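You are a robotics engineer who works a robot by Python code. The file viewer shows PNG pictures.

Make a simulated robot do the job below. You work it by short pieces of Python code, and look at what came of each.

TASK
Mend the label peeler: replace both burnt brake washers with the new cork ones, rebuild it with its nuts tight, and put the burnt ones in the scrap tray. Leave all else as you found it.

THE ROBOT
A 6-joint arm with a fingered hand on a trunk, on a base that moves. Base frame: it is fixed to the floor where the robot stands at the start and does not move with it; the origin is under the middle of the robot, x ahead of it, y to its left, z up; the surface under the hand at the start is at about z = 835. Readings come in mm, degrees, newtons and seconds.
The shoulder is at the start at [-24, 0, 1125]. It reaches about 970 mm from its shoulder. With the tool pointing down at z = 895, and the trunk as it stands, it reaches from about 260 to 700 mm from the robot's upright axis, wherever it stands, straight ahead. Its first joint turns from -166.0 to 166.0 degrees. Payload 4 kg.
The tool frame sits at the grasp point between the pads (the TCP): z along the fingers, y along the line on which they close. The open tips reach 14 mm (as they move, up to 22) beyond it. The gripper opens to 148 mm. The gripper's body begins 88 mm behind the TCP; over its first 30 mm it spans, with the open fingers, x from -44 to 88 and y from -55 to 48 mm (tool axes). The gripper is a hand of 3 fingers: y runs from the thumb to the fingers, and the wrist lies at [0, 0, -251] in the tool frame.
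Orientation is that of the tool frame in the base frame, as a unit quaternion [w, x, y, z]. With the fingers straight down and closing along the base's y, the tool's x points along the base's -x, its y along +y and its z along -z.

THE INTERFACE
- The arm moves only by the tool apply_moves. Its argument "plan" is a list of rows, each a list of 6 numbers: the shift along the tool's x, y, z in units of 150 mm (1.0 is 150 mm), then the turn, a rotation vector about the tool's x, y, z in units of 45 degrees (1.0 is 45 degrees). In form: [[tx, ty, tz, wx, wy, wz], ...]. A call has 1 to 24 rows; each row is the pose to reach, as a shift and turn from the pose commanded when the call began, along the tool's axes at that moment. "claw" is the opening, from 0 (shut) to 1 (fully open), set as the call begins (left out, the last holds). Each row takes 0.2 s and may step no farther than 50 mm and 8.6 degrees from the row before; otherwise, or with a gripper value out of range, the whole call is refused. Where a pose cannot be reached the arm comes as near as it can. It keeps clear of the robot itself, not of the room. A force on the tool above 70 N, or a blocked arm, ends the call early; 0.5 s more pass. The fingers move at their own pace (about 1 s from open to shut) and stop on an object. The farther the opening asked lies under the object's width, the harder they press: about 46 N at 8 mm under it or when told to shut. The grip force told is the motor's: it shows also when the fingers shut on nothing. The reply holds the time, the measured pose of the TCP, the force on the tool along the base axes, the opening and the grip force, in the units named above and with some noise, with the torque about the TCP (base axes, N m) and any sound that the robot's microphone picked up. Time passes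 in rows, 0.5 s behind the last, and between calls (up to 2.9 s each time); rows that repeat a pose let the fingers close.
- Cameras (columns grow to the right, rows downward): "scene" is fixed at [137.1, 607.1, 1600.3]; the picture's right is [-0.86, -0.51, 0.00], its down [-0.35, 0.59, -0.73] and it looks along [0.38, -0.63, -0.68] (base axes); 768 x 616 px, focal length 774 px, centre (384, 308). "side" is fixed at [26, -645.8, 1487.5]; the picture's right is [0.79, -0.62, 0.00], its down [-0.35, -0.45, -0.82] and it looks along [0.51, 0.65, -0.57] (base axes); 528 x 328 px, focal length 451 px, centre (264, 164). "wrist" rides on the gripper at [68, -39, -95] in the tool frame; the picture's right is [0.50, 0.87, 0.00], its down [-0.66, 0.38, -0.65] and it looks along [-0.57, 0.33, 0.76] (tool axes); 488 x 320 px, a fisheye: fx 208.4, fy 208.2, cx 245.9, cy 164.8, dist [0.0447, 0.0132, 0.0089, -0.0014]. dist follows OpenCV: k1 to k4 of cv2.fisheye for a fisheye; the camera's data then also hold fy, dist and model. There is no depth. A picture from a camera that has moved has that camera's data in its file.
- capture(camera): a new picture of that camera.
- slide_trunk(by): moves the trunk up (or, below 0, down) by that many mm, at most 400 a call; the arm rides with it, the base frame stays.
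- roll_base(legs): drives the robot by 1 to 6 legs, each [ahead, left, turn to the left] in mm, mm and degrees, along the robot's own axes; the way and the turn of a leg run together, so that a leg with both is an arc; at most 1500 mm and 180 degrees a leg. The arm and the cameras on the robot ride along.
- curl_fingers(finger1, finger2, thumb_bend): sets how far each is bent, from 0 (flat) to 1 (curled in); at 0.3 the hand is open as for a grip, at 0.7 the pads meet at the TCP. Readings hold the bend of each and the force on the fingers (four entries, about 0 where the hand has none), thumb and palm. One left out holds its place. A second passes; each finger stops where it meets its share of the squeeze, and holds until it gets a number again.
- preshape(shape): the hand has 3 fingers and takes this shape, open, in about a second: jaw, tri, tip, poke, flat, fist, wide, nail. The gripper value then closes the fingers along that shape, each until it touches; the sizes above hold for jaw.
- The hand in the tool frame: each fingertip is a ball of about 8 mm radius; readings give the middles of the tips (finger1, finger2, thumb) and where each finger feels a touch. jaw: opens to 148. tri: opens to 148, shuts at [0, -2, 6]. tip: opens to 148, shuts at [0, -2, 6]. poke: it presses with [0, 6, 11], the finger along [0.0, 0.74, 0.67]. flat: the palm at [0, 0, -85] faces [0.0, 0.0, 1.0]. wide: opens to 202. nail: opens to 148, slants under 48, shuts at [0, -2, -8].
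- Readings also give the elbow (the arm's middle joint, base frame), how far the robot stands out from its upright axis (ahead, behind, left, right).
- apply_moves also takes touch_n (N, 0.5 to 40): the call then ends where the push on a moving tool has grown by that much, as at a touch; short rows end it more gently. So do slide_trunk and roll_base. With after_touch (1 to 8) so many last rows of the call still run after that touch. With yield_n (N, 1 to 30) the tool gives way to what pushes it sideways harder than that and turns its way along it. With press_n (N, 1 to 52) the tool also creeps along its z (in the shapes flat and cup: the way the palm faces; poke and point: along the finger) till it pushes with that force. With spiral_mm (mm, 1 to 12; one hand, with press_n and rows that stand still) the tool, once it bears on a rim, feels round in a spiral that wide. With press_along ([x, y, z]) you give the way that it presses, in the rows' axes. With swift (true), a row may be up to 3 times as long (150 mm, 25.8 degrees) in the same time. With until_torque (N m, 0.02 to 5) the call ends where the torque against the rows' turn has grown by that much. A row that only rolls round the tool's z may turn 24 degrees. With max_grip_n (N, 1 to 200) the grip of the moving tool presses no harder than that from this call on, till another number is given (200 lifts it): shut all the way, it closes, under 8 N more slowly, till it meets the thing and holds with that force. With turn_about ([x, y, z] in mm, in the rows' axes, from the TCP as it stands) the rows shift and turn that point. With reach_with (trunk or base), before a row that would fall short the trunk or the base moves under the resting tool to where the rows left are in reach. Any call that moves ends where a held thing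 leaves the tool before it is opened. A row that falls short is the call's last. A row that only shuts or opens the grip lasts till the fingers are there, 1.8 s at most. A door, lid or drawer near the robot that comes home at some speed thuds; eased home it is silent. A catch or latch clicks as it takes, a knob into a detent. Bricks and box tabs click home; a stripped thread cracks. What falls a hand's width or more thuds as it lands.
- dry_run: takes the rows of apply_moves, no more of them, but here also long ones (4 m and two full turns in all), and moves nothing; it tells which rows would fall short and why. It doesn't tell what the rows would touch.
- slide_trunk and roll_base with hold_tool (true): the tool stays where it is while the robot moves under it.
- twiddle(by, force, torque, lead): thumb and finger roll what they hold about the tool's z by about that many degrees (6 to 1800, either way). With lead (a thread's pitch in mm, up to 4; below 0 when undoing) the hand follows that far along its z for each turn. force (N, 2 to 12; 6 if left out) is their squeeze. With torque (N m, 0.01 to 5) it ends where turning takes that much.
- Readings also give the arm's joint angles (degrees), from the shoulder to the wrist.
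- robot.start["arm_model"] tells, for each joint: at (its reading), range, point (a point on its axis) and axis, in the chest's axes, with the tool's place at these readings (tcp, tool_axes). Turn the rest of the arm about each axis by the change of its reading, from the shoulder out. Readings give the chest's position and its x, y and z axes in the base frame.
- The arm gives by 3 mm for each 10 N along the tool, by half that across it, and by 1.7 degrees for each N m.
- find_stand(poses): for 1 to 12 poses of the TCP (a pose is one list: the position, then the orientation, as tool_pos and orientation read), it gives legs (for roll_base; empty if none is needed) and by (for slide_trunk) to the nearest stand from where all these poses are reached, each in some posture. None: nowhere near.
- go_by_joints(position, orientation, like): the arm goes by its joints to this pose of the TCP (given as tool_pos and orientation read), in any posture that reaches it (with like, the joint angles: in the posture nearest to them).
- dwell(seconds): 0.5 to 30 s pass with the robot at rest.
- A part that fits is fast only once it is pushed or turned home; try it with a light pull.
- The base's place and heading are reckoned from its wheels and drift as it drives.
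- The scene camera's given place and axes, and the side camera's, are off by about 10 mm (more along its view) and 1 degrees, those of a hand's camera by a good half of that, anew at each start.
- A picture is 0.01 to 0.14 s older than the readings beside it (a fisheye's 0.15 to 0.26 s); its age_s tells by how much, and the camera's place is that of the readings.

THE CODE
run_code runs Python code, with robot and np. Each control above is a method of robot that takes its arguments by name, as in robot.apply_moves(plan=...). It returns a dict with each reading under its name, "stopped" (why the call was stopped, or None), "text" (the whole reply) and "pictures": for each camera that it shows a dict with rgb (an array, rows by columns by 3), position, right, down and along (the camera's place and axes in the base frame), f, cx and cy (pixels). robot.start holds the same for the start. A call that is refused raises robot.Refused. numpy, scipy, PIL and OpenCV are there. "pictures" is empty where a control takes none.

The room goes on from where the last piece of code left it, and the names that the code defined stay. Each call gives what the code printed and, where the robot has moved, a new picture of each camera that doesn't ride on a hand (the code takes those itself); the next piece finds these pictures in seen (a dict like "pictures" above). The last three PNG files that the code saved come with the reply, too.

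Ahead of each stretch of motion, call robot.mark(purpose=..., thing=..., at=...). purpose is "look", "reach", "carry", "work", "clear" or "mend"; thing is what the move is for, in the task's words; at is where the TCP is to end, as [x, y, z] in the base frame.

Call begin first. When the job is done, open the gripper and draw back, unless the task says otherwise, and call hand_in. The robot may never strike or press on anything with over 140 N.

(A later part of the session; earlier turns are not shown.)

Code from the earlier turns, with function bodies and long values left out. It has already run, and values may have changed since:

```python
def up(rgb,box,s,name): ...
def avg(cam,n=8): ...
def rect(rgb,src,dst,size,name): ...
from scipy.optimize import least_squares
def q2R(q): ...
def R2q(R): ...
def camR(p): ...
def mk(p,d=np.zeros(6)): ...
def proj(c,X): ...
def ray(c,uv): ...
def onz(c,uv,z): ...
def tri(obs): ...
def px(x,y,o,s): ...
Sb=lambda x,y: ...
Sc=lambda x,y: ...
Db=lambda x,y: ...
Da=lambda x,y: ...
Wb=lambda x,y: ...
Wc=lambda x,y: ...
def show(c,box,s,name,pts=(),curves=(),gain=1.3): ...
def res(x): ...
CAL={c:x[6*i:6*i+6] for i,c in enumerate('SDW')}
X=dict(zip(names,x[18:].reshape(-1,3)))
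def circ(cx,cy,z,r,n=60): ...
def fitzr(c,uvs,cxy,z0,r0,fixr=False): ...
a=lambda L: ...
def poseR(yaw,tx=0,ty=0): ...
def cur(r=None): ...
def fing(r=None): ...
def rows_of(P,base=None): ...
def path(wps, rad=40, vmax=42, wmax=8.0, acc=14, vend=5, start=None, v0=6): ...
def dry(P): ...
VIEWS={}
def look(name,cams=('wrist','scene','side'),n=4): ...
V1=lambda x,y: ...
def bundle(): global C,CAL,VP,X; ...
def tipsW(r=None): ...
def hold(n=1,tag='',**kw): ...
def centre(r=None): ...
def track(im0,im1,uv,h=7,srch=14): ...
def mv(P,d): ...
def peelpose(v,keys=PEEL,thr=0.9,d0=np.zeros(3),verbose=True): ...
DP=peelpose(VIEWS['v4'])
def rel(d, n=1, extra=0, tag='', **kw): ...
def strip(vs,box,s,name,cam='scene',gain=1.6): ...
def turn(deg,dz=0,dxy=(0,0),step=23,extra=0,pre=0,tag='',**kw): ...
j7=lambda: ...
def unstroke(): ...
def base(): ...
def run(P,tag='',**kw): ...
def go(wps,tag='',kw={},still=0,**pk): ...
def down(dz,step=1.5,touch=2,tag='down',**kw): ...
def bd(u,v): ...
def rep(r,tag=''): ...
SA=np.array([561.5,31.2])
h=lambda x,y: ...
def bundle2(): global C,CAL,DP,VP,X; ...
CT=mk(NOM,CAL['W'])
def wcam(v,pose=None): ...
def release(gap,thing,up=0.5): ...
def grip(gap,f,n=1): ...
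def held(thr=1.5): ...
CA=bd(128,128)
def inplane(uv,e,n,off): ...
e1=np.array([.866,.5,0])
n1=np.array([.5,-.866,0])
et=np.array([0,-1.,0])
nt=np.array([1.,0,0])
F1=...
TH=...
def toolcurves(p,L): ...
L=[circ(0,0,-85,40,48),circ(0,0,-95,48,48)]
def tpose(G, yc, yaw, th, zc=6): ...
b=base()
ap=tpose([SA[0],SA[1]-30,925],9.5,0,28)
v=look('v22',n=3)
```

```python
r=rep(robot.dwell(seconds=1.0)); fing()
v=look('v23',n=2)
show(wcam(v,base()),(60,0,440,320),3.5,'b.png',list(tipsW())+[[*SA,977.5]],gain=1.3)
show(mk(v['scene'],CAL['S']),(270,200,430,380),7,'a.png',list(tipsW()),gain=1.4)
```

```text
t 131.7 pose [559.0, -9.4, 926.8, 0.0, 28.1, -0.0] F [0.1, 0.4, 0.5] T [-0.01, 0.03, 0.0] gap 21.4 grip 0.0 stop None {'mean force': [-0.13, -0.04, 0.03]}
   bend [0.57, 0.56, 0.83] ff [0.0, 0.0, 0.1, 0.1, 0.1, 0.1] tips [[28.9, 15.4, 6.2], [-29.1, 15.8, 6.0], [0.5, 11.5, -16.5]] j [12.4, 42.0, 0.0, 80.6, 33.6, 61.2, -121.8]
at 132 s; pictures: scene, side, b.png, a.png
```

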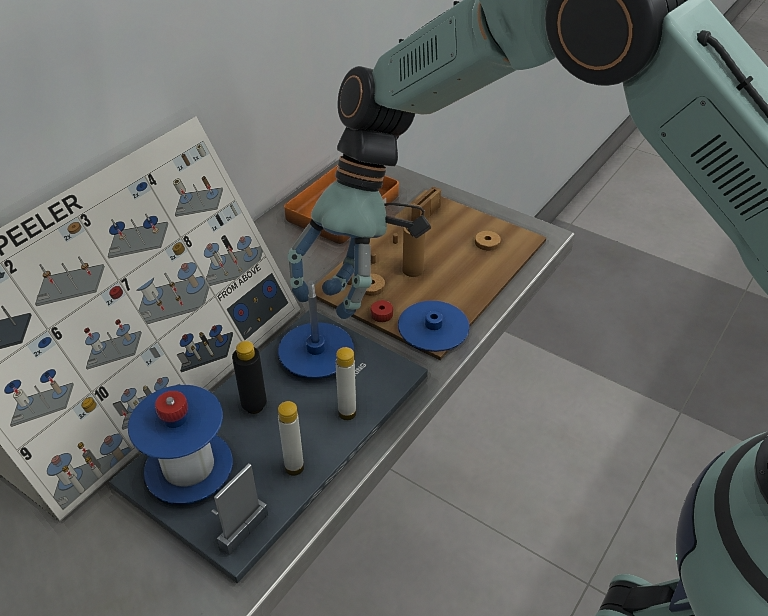

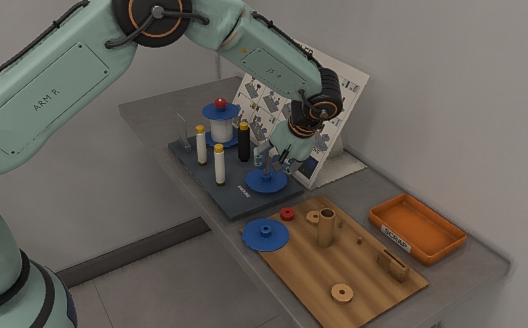

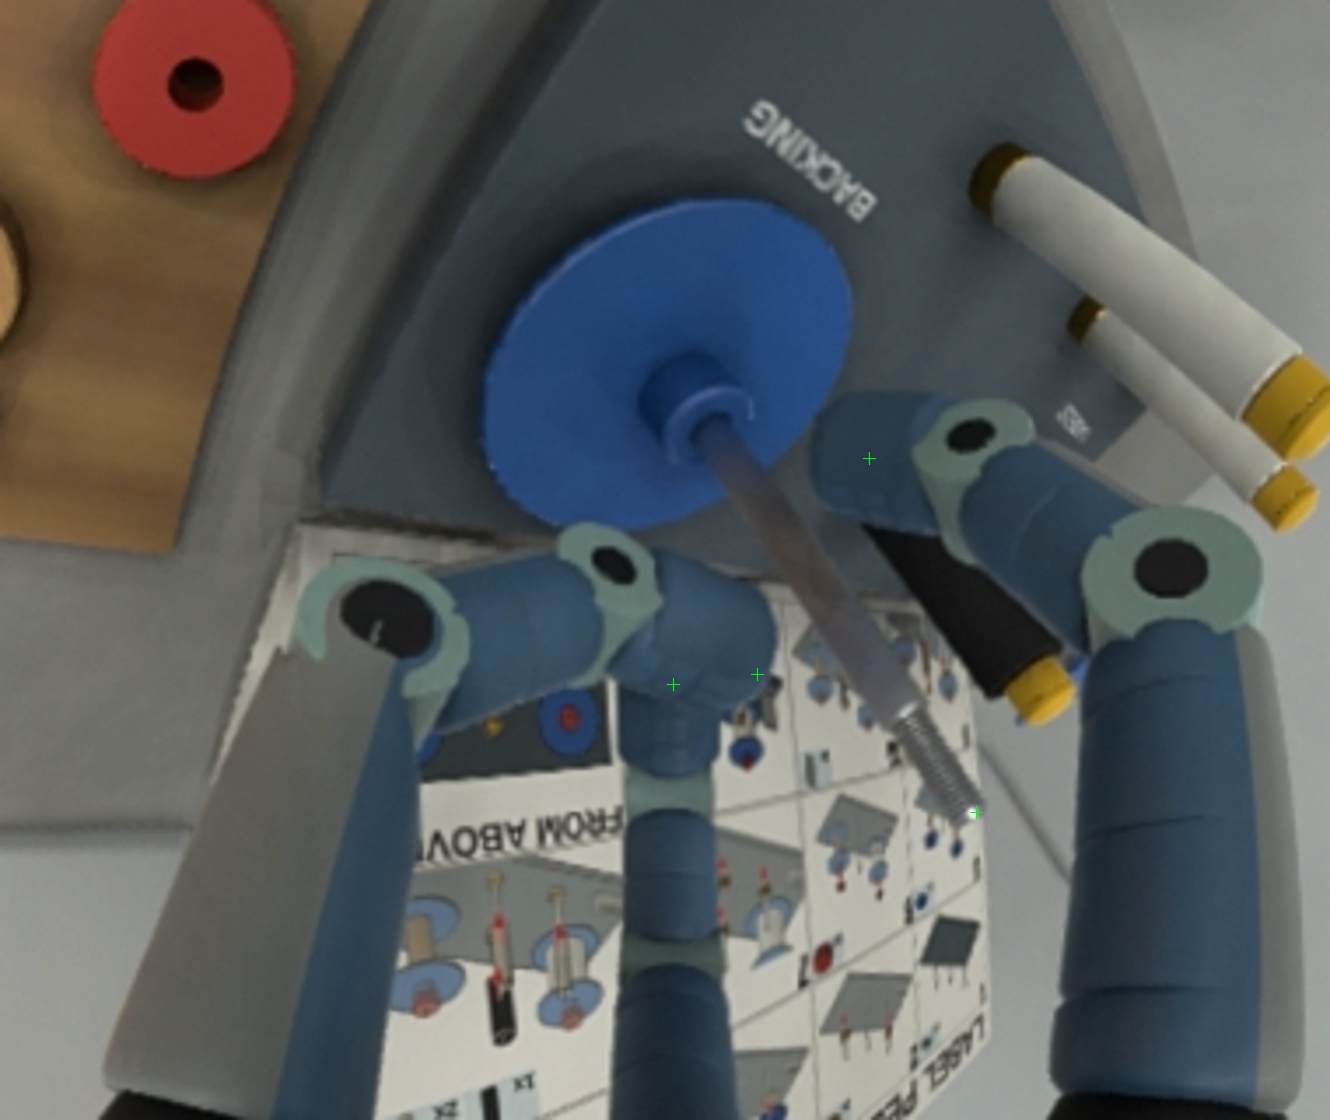

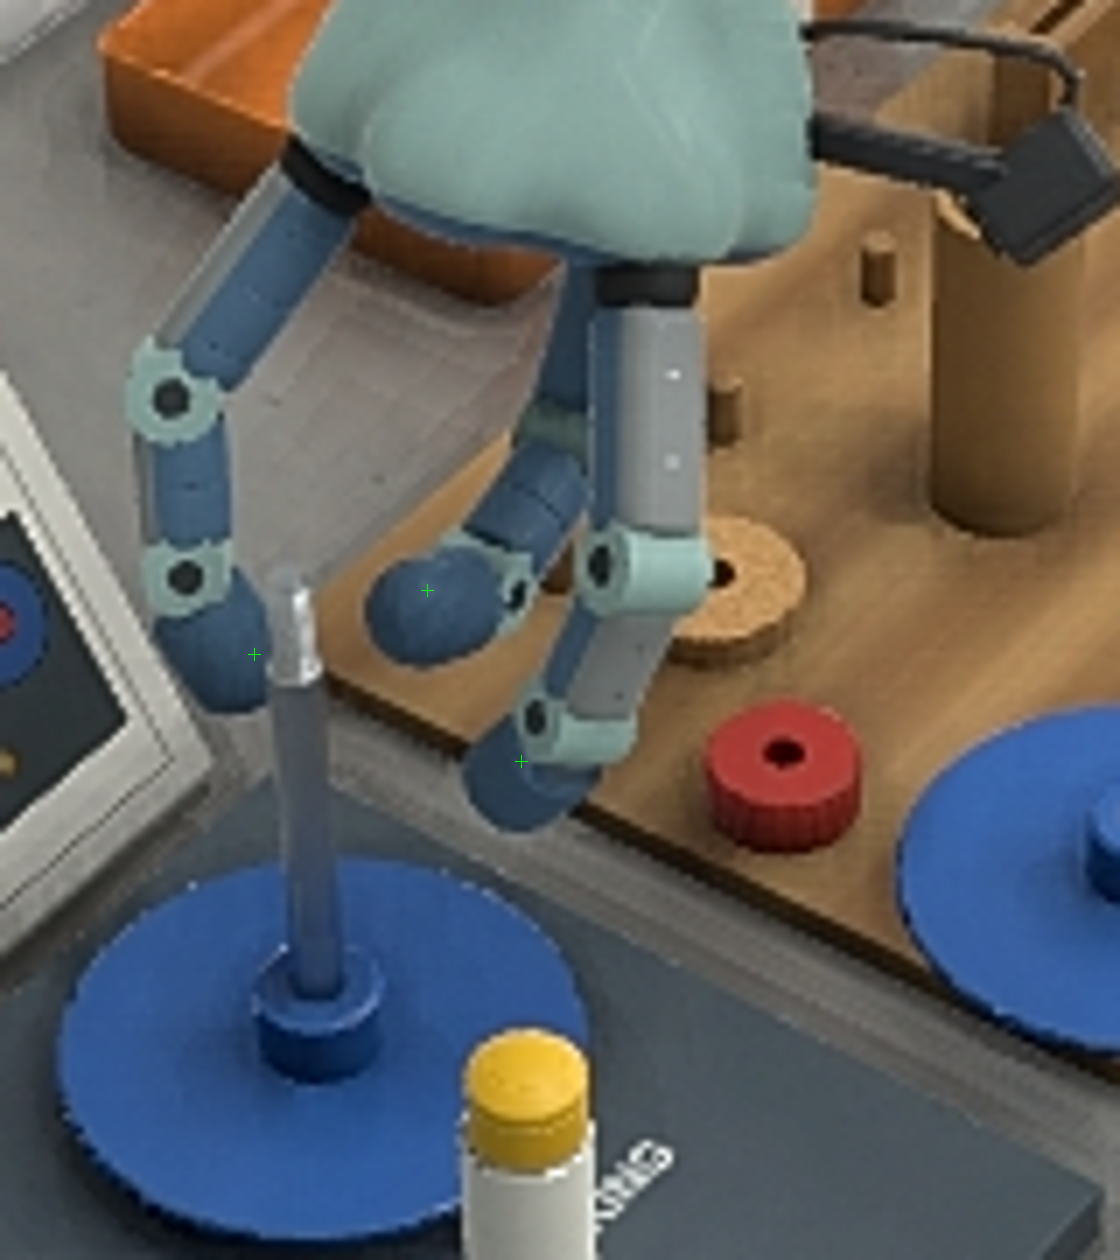

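```python
r=rep(robot.dwell(seconds=1.3)); fing()
v=look('v24',n=2)
show(wcam(v,base()),(60,0,440,320),3.5,'b.png',list(tipsW())+[[*SA,977.5]],gain=1.3)
show(mk(v['scene'],CAL['S']),(270,200,430,380),7,'a.png',list(tipsW()),gain=1.4)
```

```text
t 133.0 pose [559.0, -9.4, 926.8, 0.0, 28.1, -0.0] F [-0.4, 0.1, -0.3] T [0.02, 0.0, 0.02] gap 35.3 grip 0.1 stop None {'mean force': [0.21, 0.03, 0.04]}
   bend [0.57, 0.56, 1.0] ff [0.1, 0.0, 0.0, 0.1, 0.0, 0.0] tips [[28.9, 15.4, 6.2], [-29.1, 15.8, 6.0], [-0.4, 27.8, -33.8]] j [12.4, 42.0, 0.0, 80.6, 33.6, 61.2, -121.8]
at 133 s; pictures: scene, side, b.png, a.png
```

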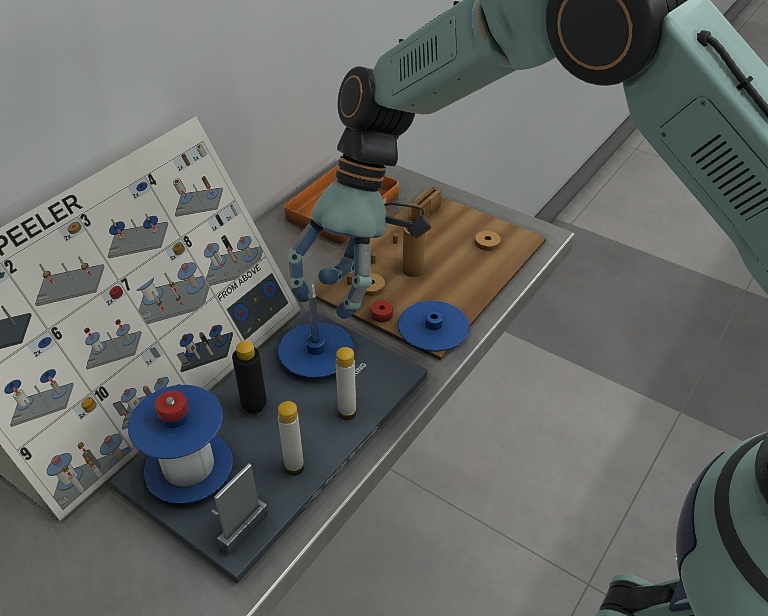

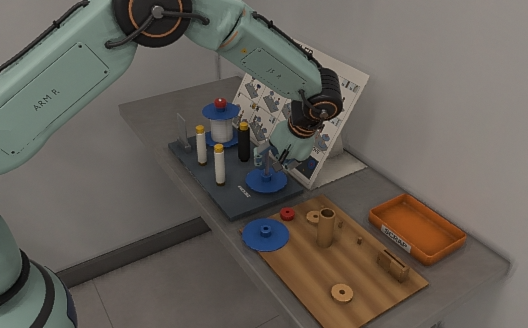

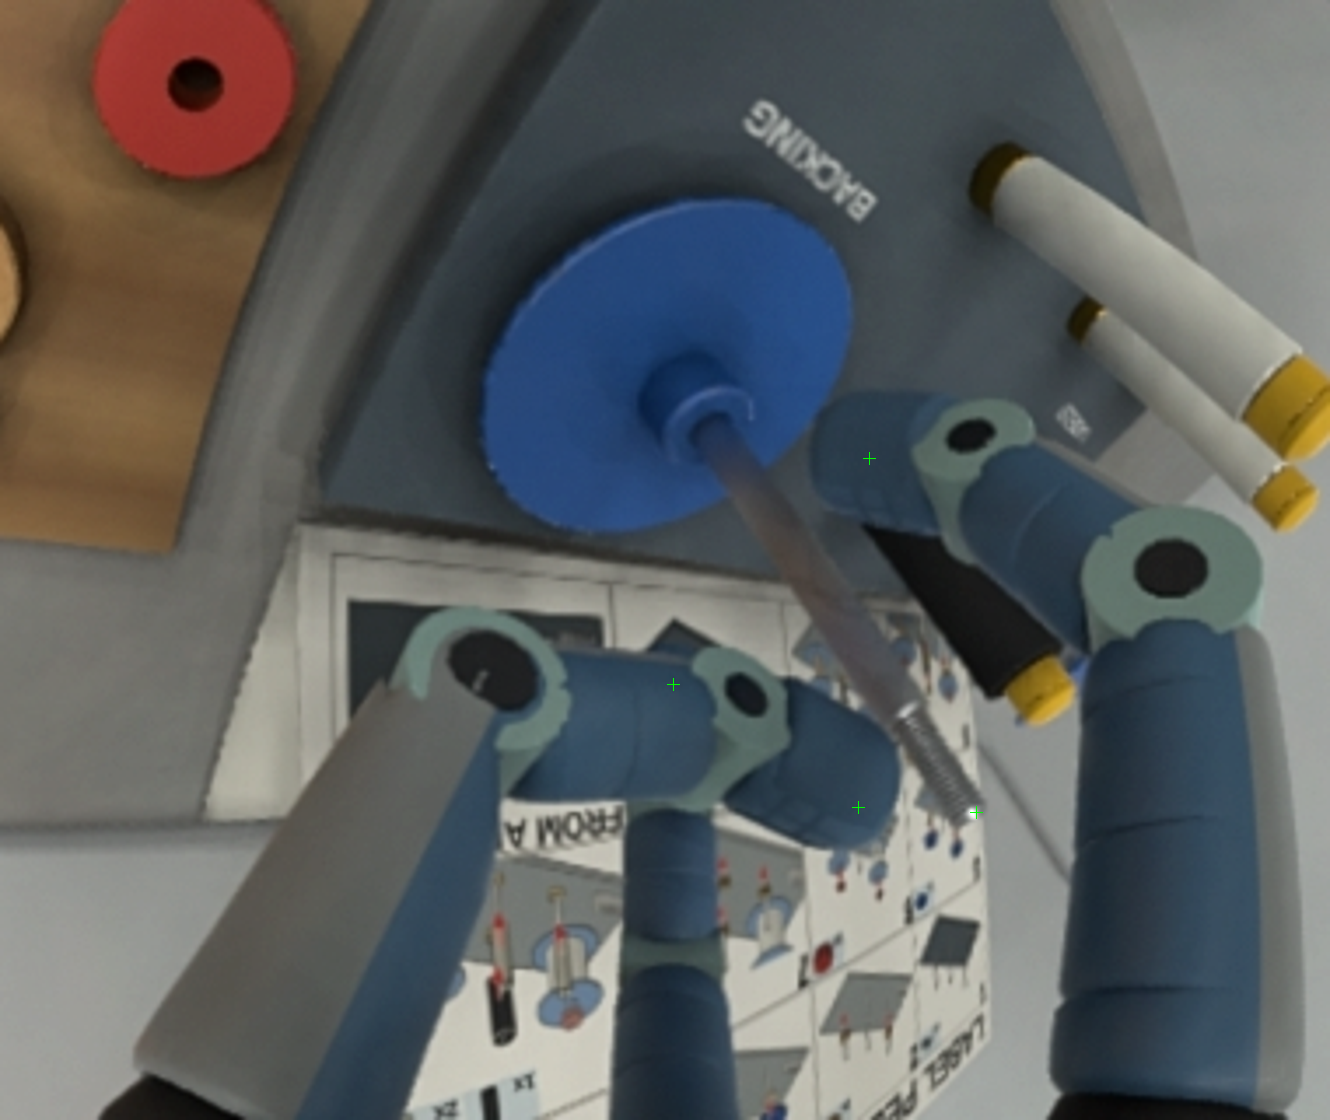

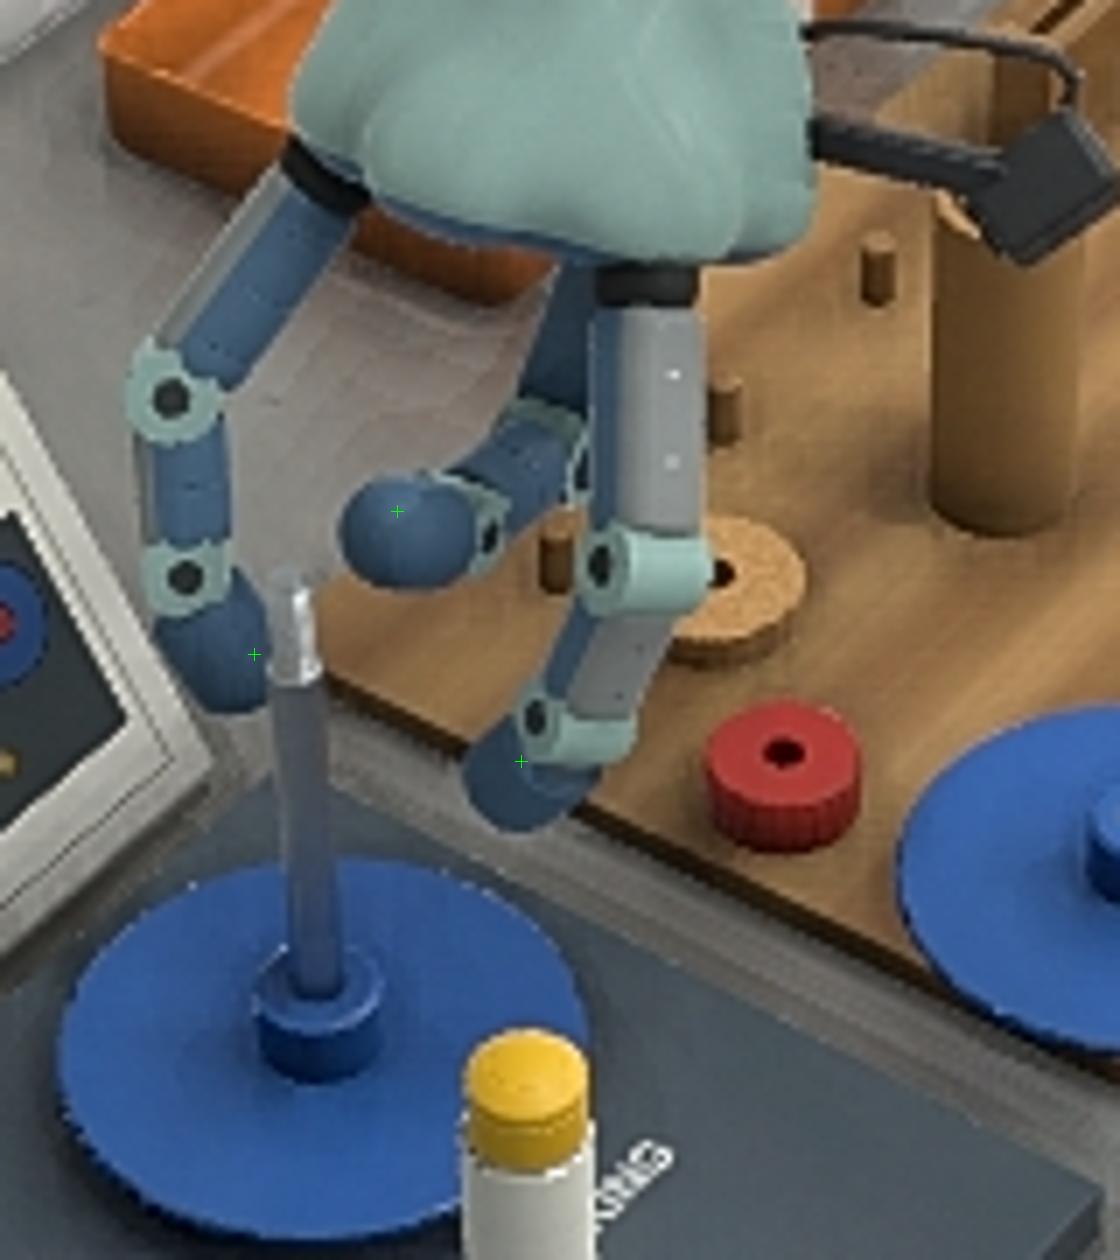

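```python
w35=lambda x,y:(60+x/3.5,y/3.5)
TH.update({'c65':(w35(257,580),w35(520,533)),'c83':(w35(387,618),w35(613,565)),'c100':(w35(493,670),w35(745,694))})
F1['50']=(w35(1171,568),w35(970,435))
for off in ((10,9),(11,10),(12,10)):
    K={k:(inplane(TH[k][0],et,nt,off[0]),inplane(TH[k][1],et,nt,off[1])) for k in TH}
    M=np.array([K[k][0] for k in K]); s=least_squares(lambda p:np.hypot(*(M-p[:2]).T)-p[2],[35,-90,53]); B=s.x[:2]
    print(off,'base',s.x.round(1),s.fun.round(1))
    for k in K:
        m,d=K[k]; a1=np.degrees(np.arctan2(*(-(m-B)[0],(m-B)[1]))); a2=np.degrees(np.arctan2(-(d-m)[0],(d-m)[1]))
        print('  ',k,m,d,'L2',np.linalg.norm(d-m).round(1),'a1',a1.round(0),'q2',(a2-a1).round(0))
for k in F1:
    m,d=inplane(F1[k][0],e1,n1,9),inplane(F1[k][1],e1,n1,8); print(k,m,d,np.linalg.norm(d-m).round(1))
```

```text
(10, 9) base [ 38.4 -87.   48.9] [-0.   0.   0.3  0.1 -0.3 -0.1  0. ]
   148 [ 66.1 -46.8] [ 78.3 -15.7] L2 33.4 a1 -35.0 q2 13.0
   63 [ 62.5 -44.5] [ 46.6 -15.1] L2 33.4 a1 -30.0 q2 58.0
   26 [ 52.  -39.8] [ 31.3 -13.1] L2 33.8 a1 -16.0 q2 54.0
   15 [ 47.3 -38.9] [ 25.9 -13.1] L2 33.5 a1 -10.0 q2 50.0
   c65 [ 51.1 -40.1] [ 27.  -16.3] L2 33.9 a1 -15.0 q2 60.0
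   c83 [ 38.3 -38.3] [ 14.2 -14.7] L2 33.7 a1 0.0 q2 45.0
   c100 [ 26.9 -39.5] [ -4.9 -28.3] L2 33.7 a1 14.0 q2 57.0
(11, 10) base [ 38.4 -87.1  48. ] [-0.1  0.   0.3  0.1 -0.3 -0.1  0. ]
   148 [ 65.6 -47.6] [ 77.6 -17. ] L2 32.9 a1 -35.0 q2 13.0
   63 [ 62.1 -45.3] [ 46.5 -16.4] L2 32.8 a1 -30.0 q2 58.0
   26 [ 51.7 -40.7] [ 31.5 -14.5] L2 33.1 a1 -16.0 q2 54.0
   15 [ 47.1 -39.8] [ 26.1 -14.5] L2 32.9 a1 -10.0 q2 50.0
   c65 [ 50.8 -41. ] [ 27.3 -17.6] L2 33.2 a1 -15.0 q2 60.0
   c83 [ 38.3 -39.2] [ 14.7 -16.1] L2 33.0 a1 0.0 q2 45.0
   c100 [ 27.1 -40.4] [ -4.  -29.4] L2 33.0 a1 14.0 q2 57.0
(12, 10) base [ 38.5 -86.8  46.8] [-0.  -0.   0.3  0.1 -0.3 -0.1  0. ]
   148 [ 65.1 -48.3] [ 77.6 -17. ] L2 33.7 a1 -35.0 q2 13.0
   63 [ 61.6 -46.1] [ 46.5 -16.4] L2 33.3 a1 -30.0 q2 57.0
   26 [ 51.5 -41.5] [ 31.5 -14.5] L2 33.6 a1 -16.0 q2 53.0
   15 [ 47.  -40.7] [ 26.1 -14.5] L2 33.5 a1 -10.0 q2 49.0
   c65 [ 50.6 -41.9] [ 27.3 -17.6] L2 33.7 a1 -15.0 q2 59.0
   c83 [ 38.3 -40.1] [ 14.7 -16.1] L2 33.7 a1 0.0 q2 44.0
   c100 [ 27.4 -41.3] [ -4.  -29.4] L2 33.6 a1 14.0 q2 56.0
148 [ 67.1 -46.7] [ 79.  -14.1] 34.7
63 [ 61.3 -43.4] [53.5 -9.7] 34.6
26 [ 50.  -39.3] [37.2 -7. ] 34.7
15 [ 45.3 -37.8] [29.5 -6.4] 35.2
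50 [ 58.2 -41.7] [48.6 -8.2] 34.8
at 133 s; pictures: none, as the robot has not moved
```

```python
r=rep(robot.curl_fingers(thumb_bend=0.66)); fing()
v=look('v25',n=3)
show(wcam(v,base()),(60,0,440,320),3.5,'b.png',list(tipsW())+[[*SA,977.5]],gain=1.3)
```

```text
t 134.3 pose [559.0, -9.4, 926.8, 0.0, 28.1, -0.0] F [-0.7, 0.3, 0.5] T [-0.01, 0.01, 0.02] gap 18.5 grip 0.1 stop None {'mean force': [0.05, 0.08, 0.27]}
   bend [0.57, 0.56, 0.85] ff [0.1, 0.0, 0.0, 0.1, 0.0, 0.1] tips [[28.9, 15.4, 6.2], [-29.1, 15.8, 6.0], [1.0, 12.3, -11.0]] j [12.4, 42.0, 0.0, 80.6, 33.6, 61.2, -121.8]
at 134 s; pictures: scene, side, b.png
```

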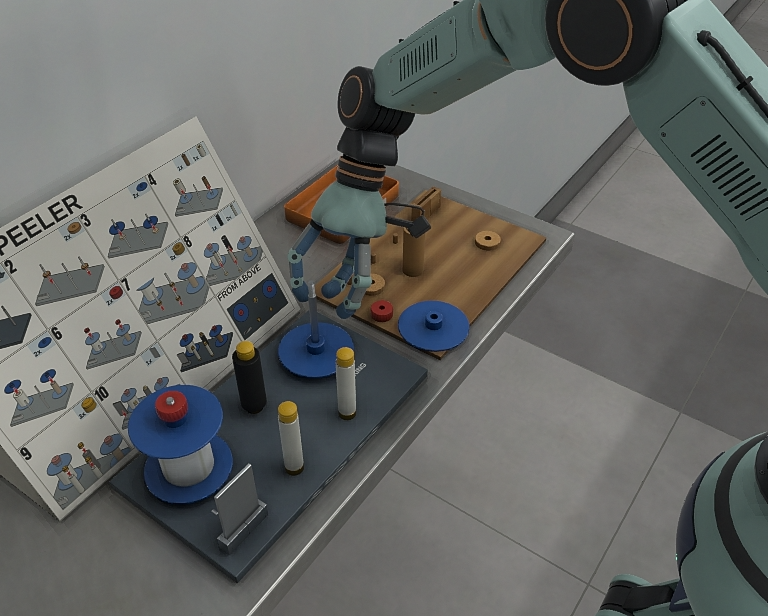

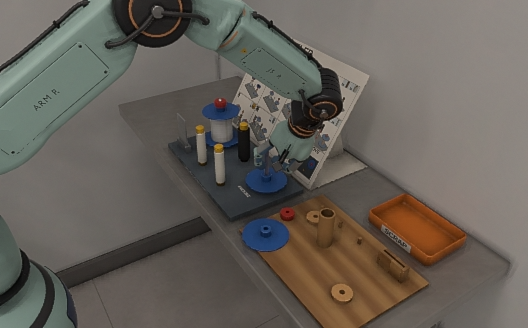

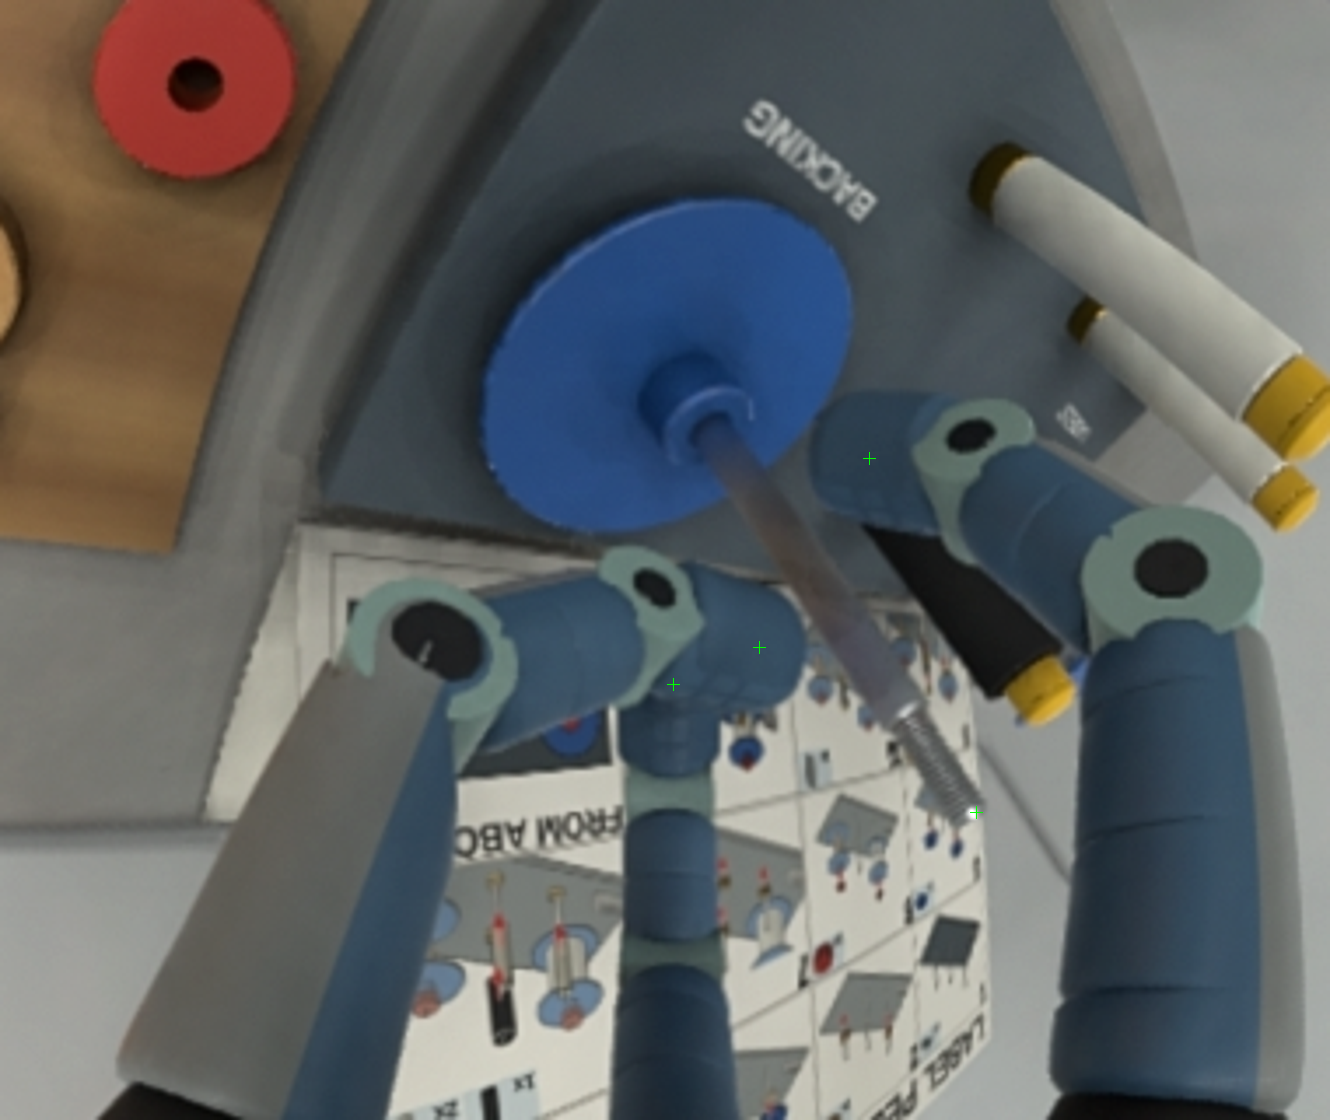

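```python
r=rep(robot.dwell(seconds=0.7)); fing()
r=rep(robot.dwell(seconds=0.8)); fing()
v=look('v26',n=3)
show(wcam(v,base()),(60,0,440,320),3.5,'b.png',list(tipsW())+[[*SA,977.5]],gain=1.3)
```

```text
t 135.0 pose [559.0, -9.4, 926.8, 0.0, 28.1, -0.0] F [0.0, 0.5, -0.4] T [0.02, 0.01, -0.04] gap 18.9 grip 0.2 stop None {'mean force': [-0.24, 0.04, 0.04]}
   bend [0.57, 0.56, 0.74] ff [0.0, 0.1, 0.0, 0.0, 0.0, 0.0] tips [[28.9, 15.4, 6.2], [-29.1, 15.8, 6.0], [0.1, 4.3, -9.9]] j [12.4, 42.0, 0.0, 80.6, 33.6, 61.2, -121.8]
 t 135.8 pose [559.0, -9.4, 926.8, 0.0, 28.1, -0.0] F [0.6, -0.6, 0.1] T [-0.02, -0.01, -0.01] gap 21.4 grip 0.1 stop None {'mean force': [-0.05, -0.12, 0.1]}
   bend [0.57, 0.56, 0.69] ff [0.0, 0.0, 0.0, 0.0, 0.0, 0.1] tips [[28.9, 15.4, 6.2], [-29.1, 15.8, 6.0], [0.8, -2.9, -6.0]] j [12.4, 42.0, 0.0, 80.6, 33.6, 61.2, -121.8]
at 136 s; pictures: scene, side, b.png
```

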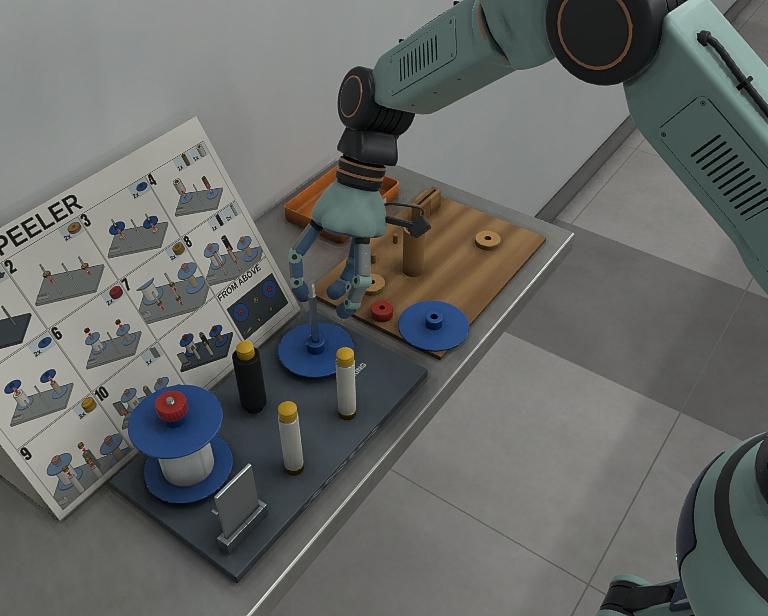

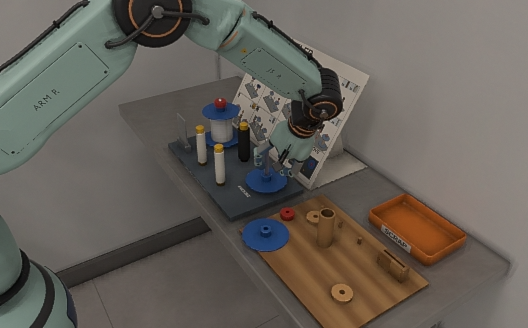

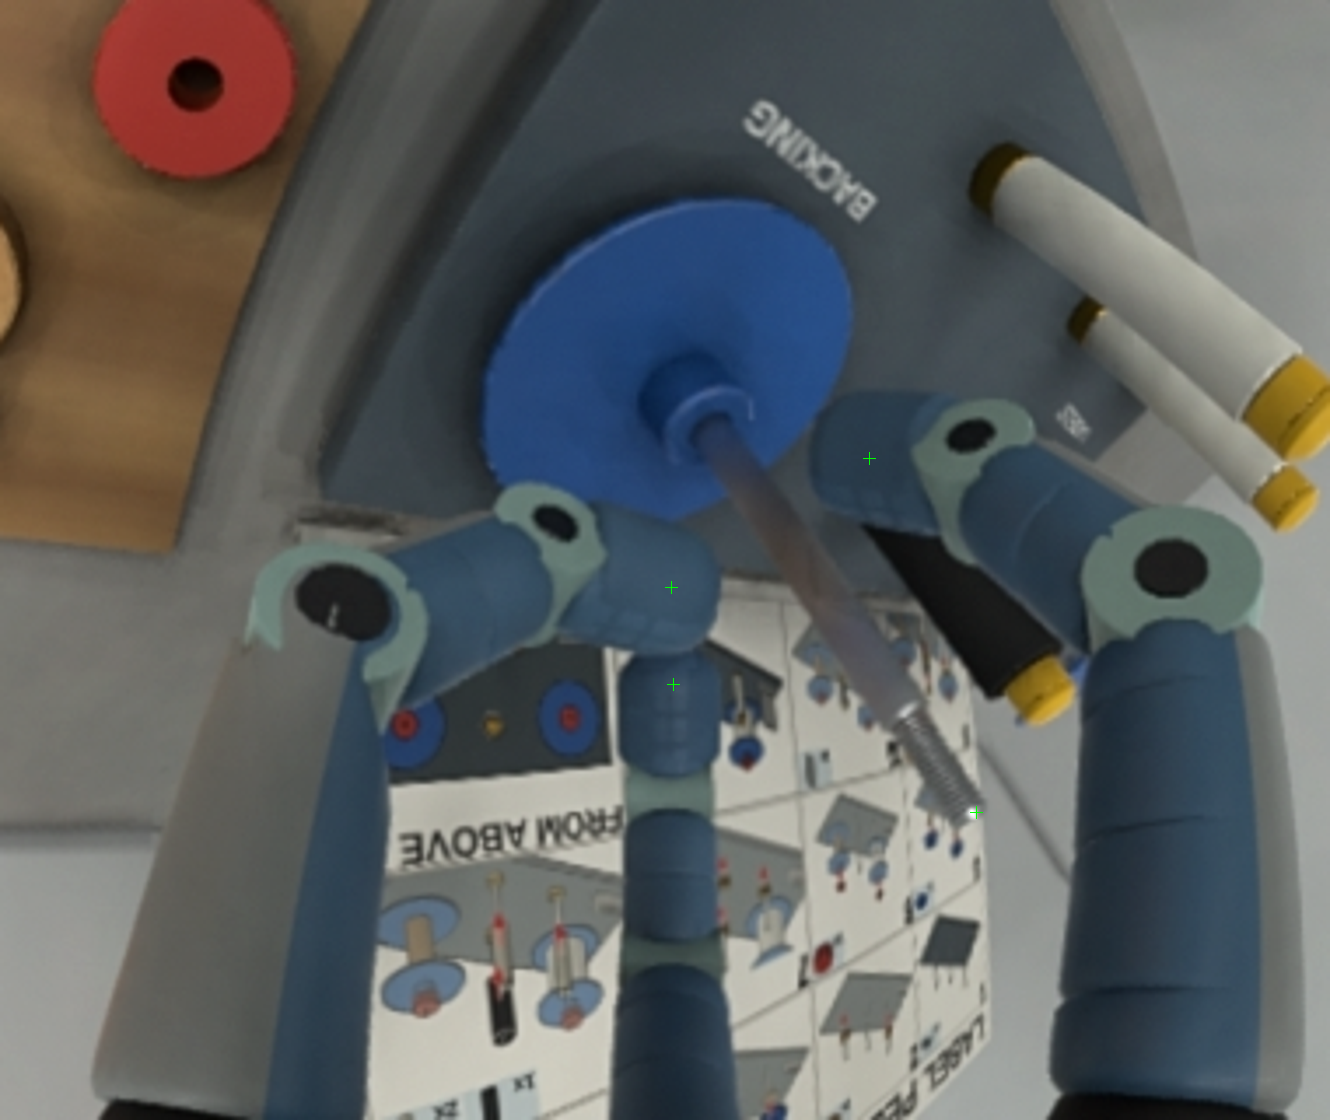

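```python
r=go([tpose([SA[0],SA[1]-4,895],9.5,0,28)],vmax=16,acc=8,vend=4,kw=dict(max_grip_n=9),still=2); fing()
v=look('v27',n=3)
show(wcam(v,base()),(120,40,420,320),4.5,'b.png',list(tipsW())+[[*SA,977.5]],[circ(*SA,877,12,24),circ(*SA,863,12,24)],gain=1.3)
show(mk(v['scene'],CAL['S']),(270,220,410,385),7,'a.png',list(tipsW()),gain=1.4)
```

```text
n=6 t 137.1 pose [561.1, 16.6, 897.8, -0.1, 28.1, -0.1] F [-0.3, -0.1, 0.3] T [-0.01, 0.02, -0.04] gap 27.0 grip 0.3 stop None {'mean force': [-0.13, 0.2, -0.05]}
   bend [0.57, 0.56, 0.66] ff [0.1, 0.0, 0.1, 0.2, 0.1, 0.1] tips [[28.9, 15.4, 6.2], [-29.1, 15.8, 6.0], [0.4, -15.4, 5.2]] j [9.9, 44.2, 0.0, 81.7, 35.1, 57.3, -121.9]
at 137 s; pictures: scene, side, b.png, a.png
```

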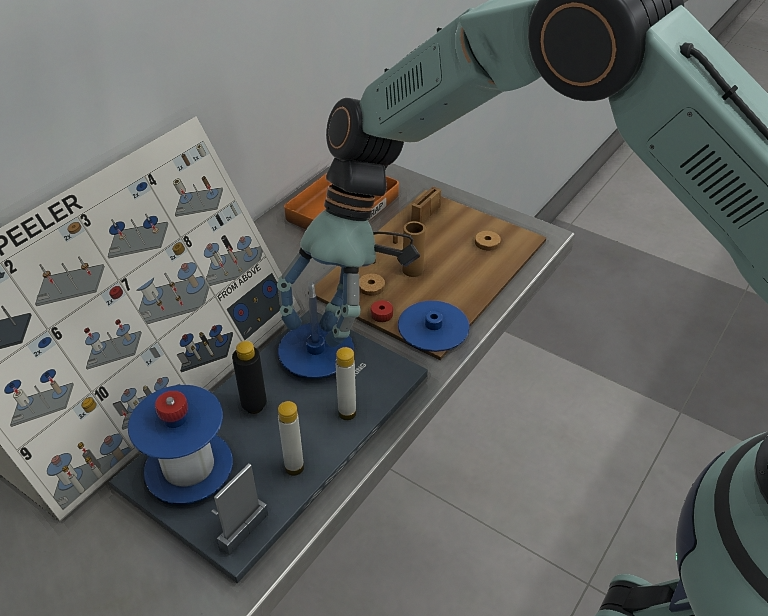

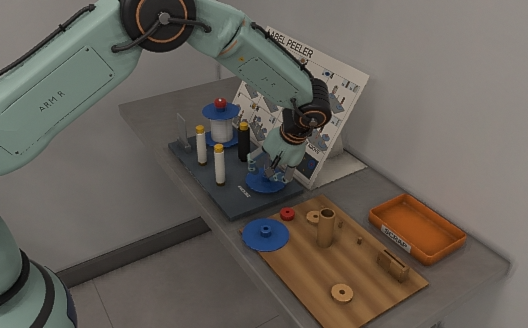

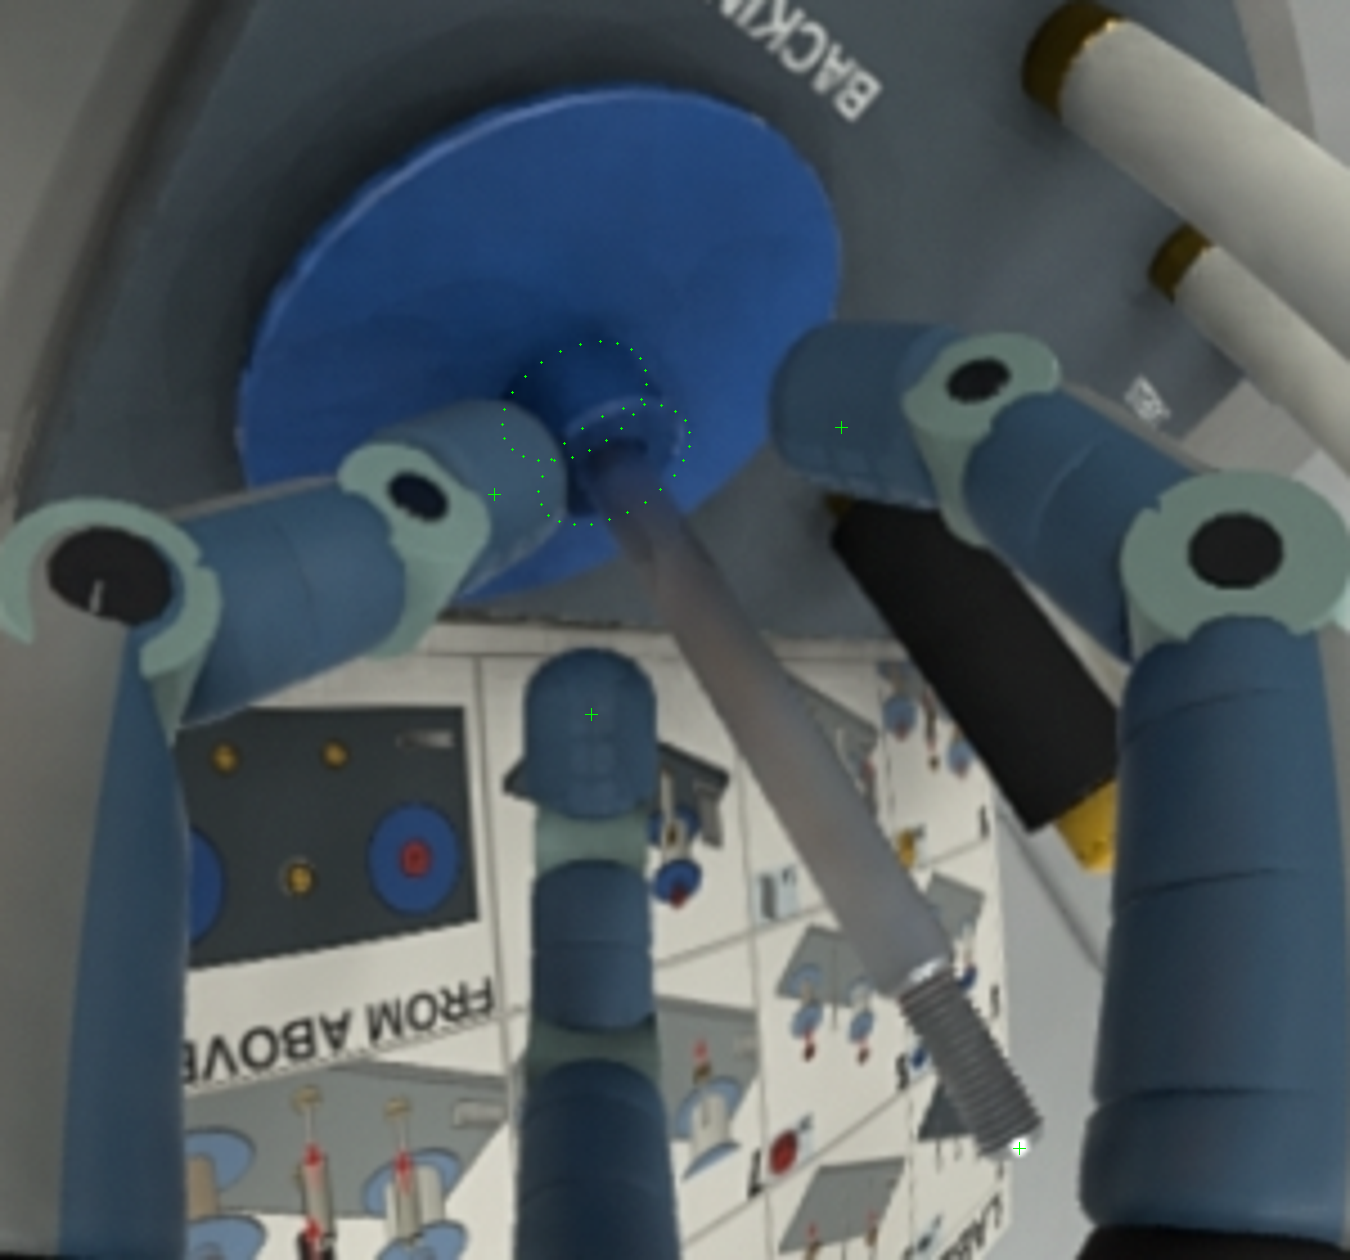

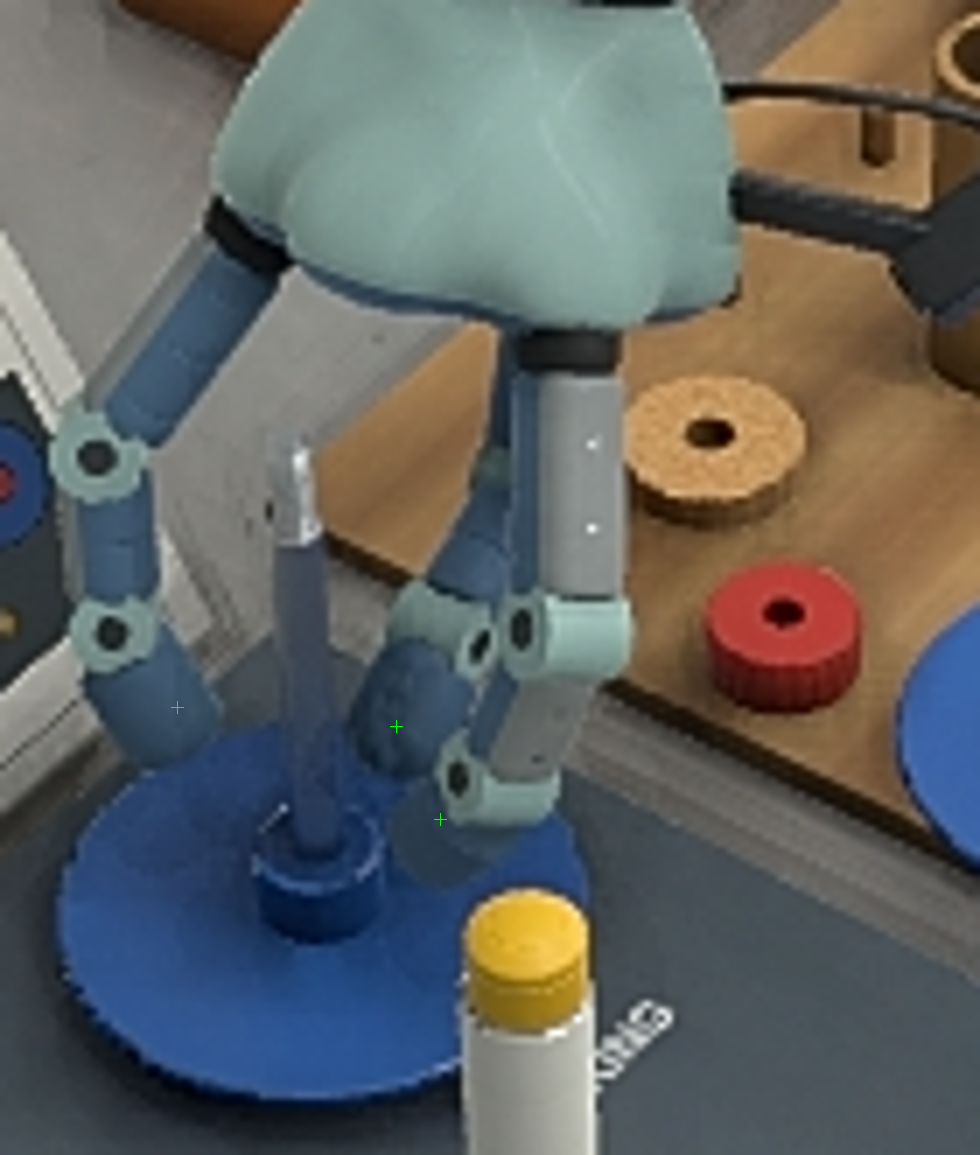

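```python
GD=np.array([-.866,-.5,0])   # gap between thumb and finger2, tool frame
def lpose(G,yc,lam,th,zc=6):
    a=np.radians(lam); tx,ty=-th*np.sin(a),th*np.cos(a); yaw=lam-150
    return np.r_[np.array(G,float)-poseR(yaw,tx,ty)@(GD*yc+[0,0,zc]),yaw,tx,ty]
def lu(lam): return np.array([np.cos(np.radians(lam)),np.sin(np.radians(lam))])
SB=mv(X['Btop'],DP)[:2]; print(SB)
LA=205
ap=lpose([*(SA+45*lu(LA)),915],9.5,LA,28); print(ap)
dry([tpose([SA[0],SA[1]-45,912],9.5,10,28),ap,lpose([*SA,857],14,LA,28),lpose([*SA,1010],14,LA,28)])
for lam in (90,95,100,105): print(lam,end=' '); dry([lpose([*SB,857],14,lam,27),lpose([*SB,1010],14,lam,27)])
robot.mark(purpose='mend',thing='lower flange of the backing reel',at=list(ap[:3]))
r=go([tpose([SA[0]-5,SA[1]-48,912],9.5,5,28),ap],rad=[25],vmax=36); fing()
r=rep(robot.preshape(shape='poke')); fing()
v=look('v28',n=3)
show(wcam(v,base()),(60,0,440,320),3.5,'b.png',list(tipsW())+[[*SA,977.5]],gain=1.3)
show(mk(v['scene'],CAL['S']),(280,220,460,385),6,'a.png',list(tipsW()),gain=1.4)
```

```text
[585.11140417 259.24330548]
[510.56123979   7.44699916 915.83780383  55.          11.83331133
 -25.37661804]
would fall short: row 2, 3, 4 (row 2: joint 6 at its end (1 is at the shoulder); short by 16.0 mm and 16.0 degrees; another posture of the arm reaches the last pose; with reach_with the robot looks for a place from which the rows are in reach)
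fingertips at the last pose, as now bent (base frame): [[525.0, 14.0, 987.0], [553.0, 59.0, 1010.0], [562.0, 18.0, 1007.0]]
90 would fall short: row 2 (row 2: the arm is stretched; short by 48.0 mm and 0.0 degrees; no clear posture reaches the last pose from here; it does with the base 100.0 mm ahead and 0.0 to the left; it does with the tool turned by [8.0, -12.0, 6.0] degrees about the base axes; with reach_with the robot looks for a place from which the rows are in reach)
fingertips at the last pose, as now bent (base frame): [[585.0, 302.0, 987.0], [614.0, 258.0, 1009.0], [572.0, 266.0, 1006.0]]
95 every row is in reach
fingertips at the last pose, as now bent (base frame): [[581.0, 302.0, 987.0], [614.0, 260.0, 1010.0], [572.0, 265.0, 1006.0]]
100 every row is in reach
fingertips at the last pose, as now bent (base frame): [[577.0, 301.0, 987.0], [614.0, 263.0, 1010.0], [572.0, 264.0, 1006.0]]
105 every row is in reach
fingertips at the last pose, as now bent (base frame): [[574.0, 301.0, 987.0], [614.0, 265.0, 1010.0], [571.0, 263.0, 1006.0]]
 n=11 t 139.1 pose [525.7, -1.1, 916.4, 38.5, 16.2, -15.6] F [0.3, 0.1, 0.6] T [0.04, 0.03, -0.01] gap 27.1 grip 0.1 stop None {'out of reach, approached as far as the arm can': 'row 8 (row 8: joint 6 at its end (1 is at the shoulder); short by 9.0 mm and 9.0 degrees)'}
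   bend [0.57, 0.57, 0.66] ff [0.0, 0.1, 0.1, 0.1, 0.0, 0.0] tips [[28.9, 15.4, 6.2], [-28.1, 15.8, 6.2], [-0.2, -14.3, 6.2]] j [8.5, 29.0, 0.0, 107.1, 42.1, 29.4, -172.7]
 t 140.7 pose [526.0, -1.4, 916.4, 38.5, 16.3, -15.6] F [-0.2, 0.4, 0.2] T [0.04, 0.01, 0.01] gap 0.0 grip 0.1 stop None 
   bend [0.78, 0.78, 0.94] ff [0.0, 0.1, 0.1, 0.0, 0.0, 0.0] tips [[14.8, 8.7, -29.9], [-15.3, 8.3, -31.1], [0.1, 5.5, 3.9]] j [8.5, 29.0, 0.0, 107.0, 42.1, 29.5, -172.6]
at 141 s; pictures: scene, side, b.png, a.png
```

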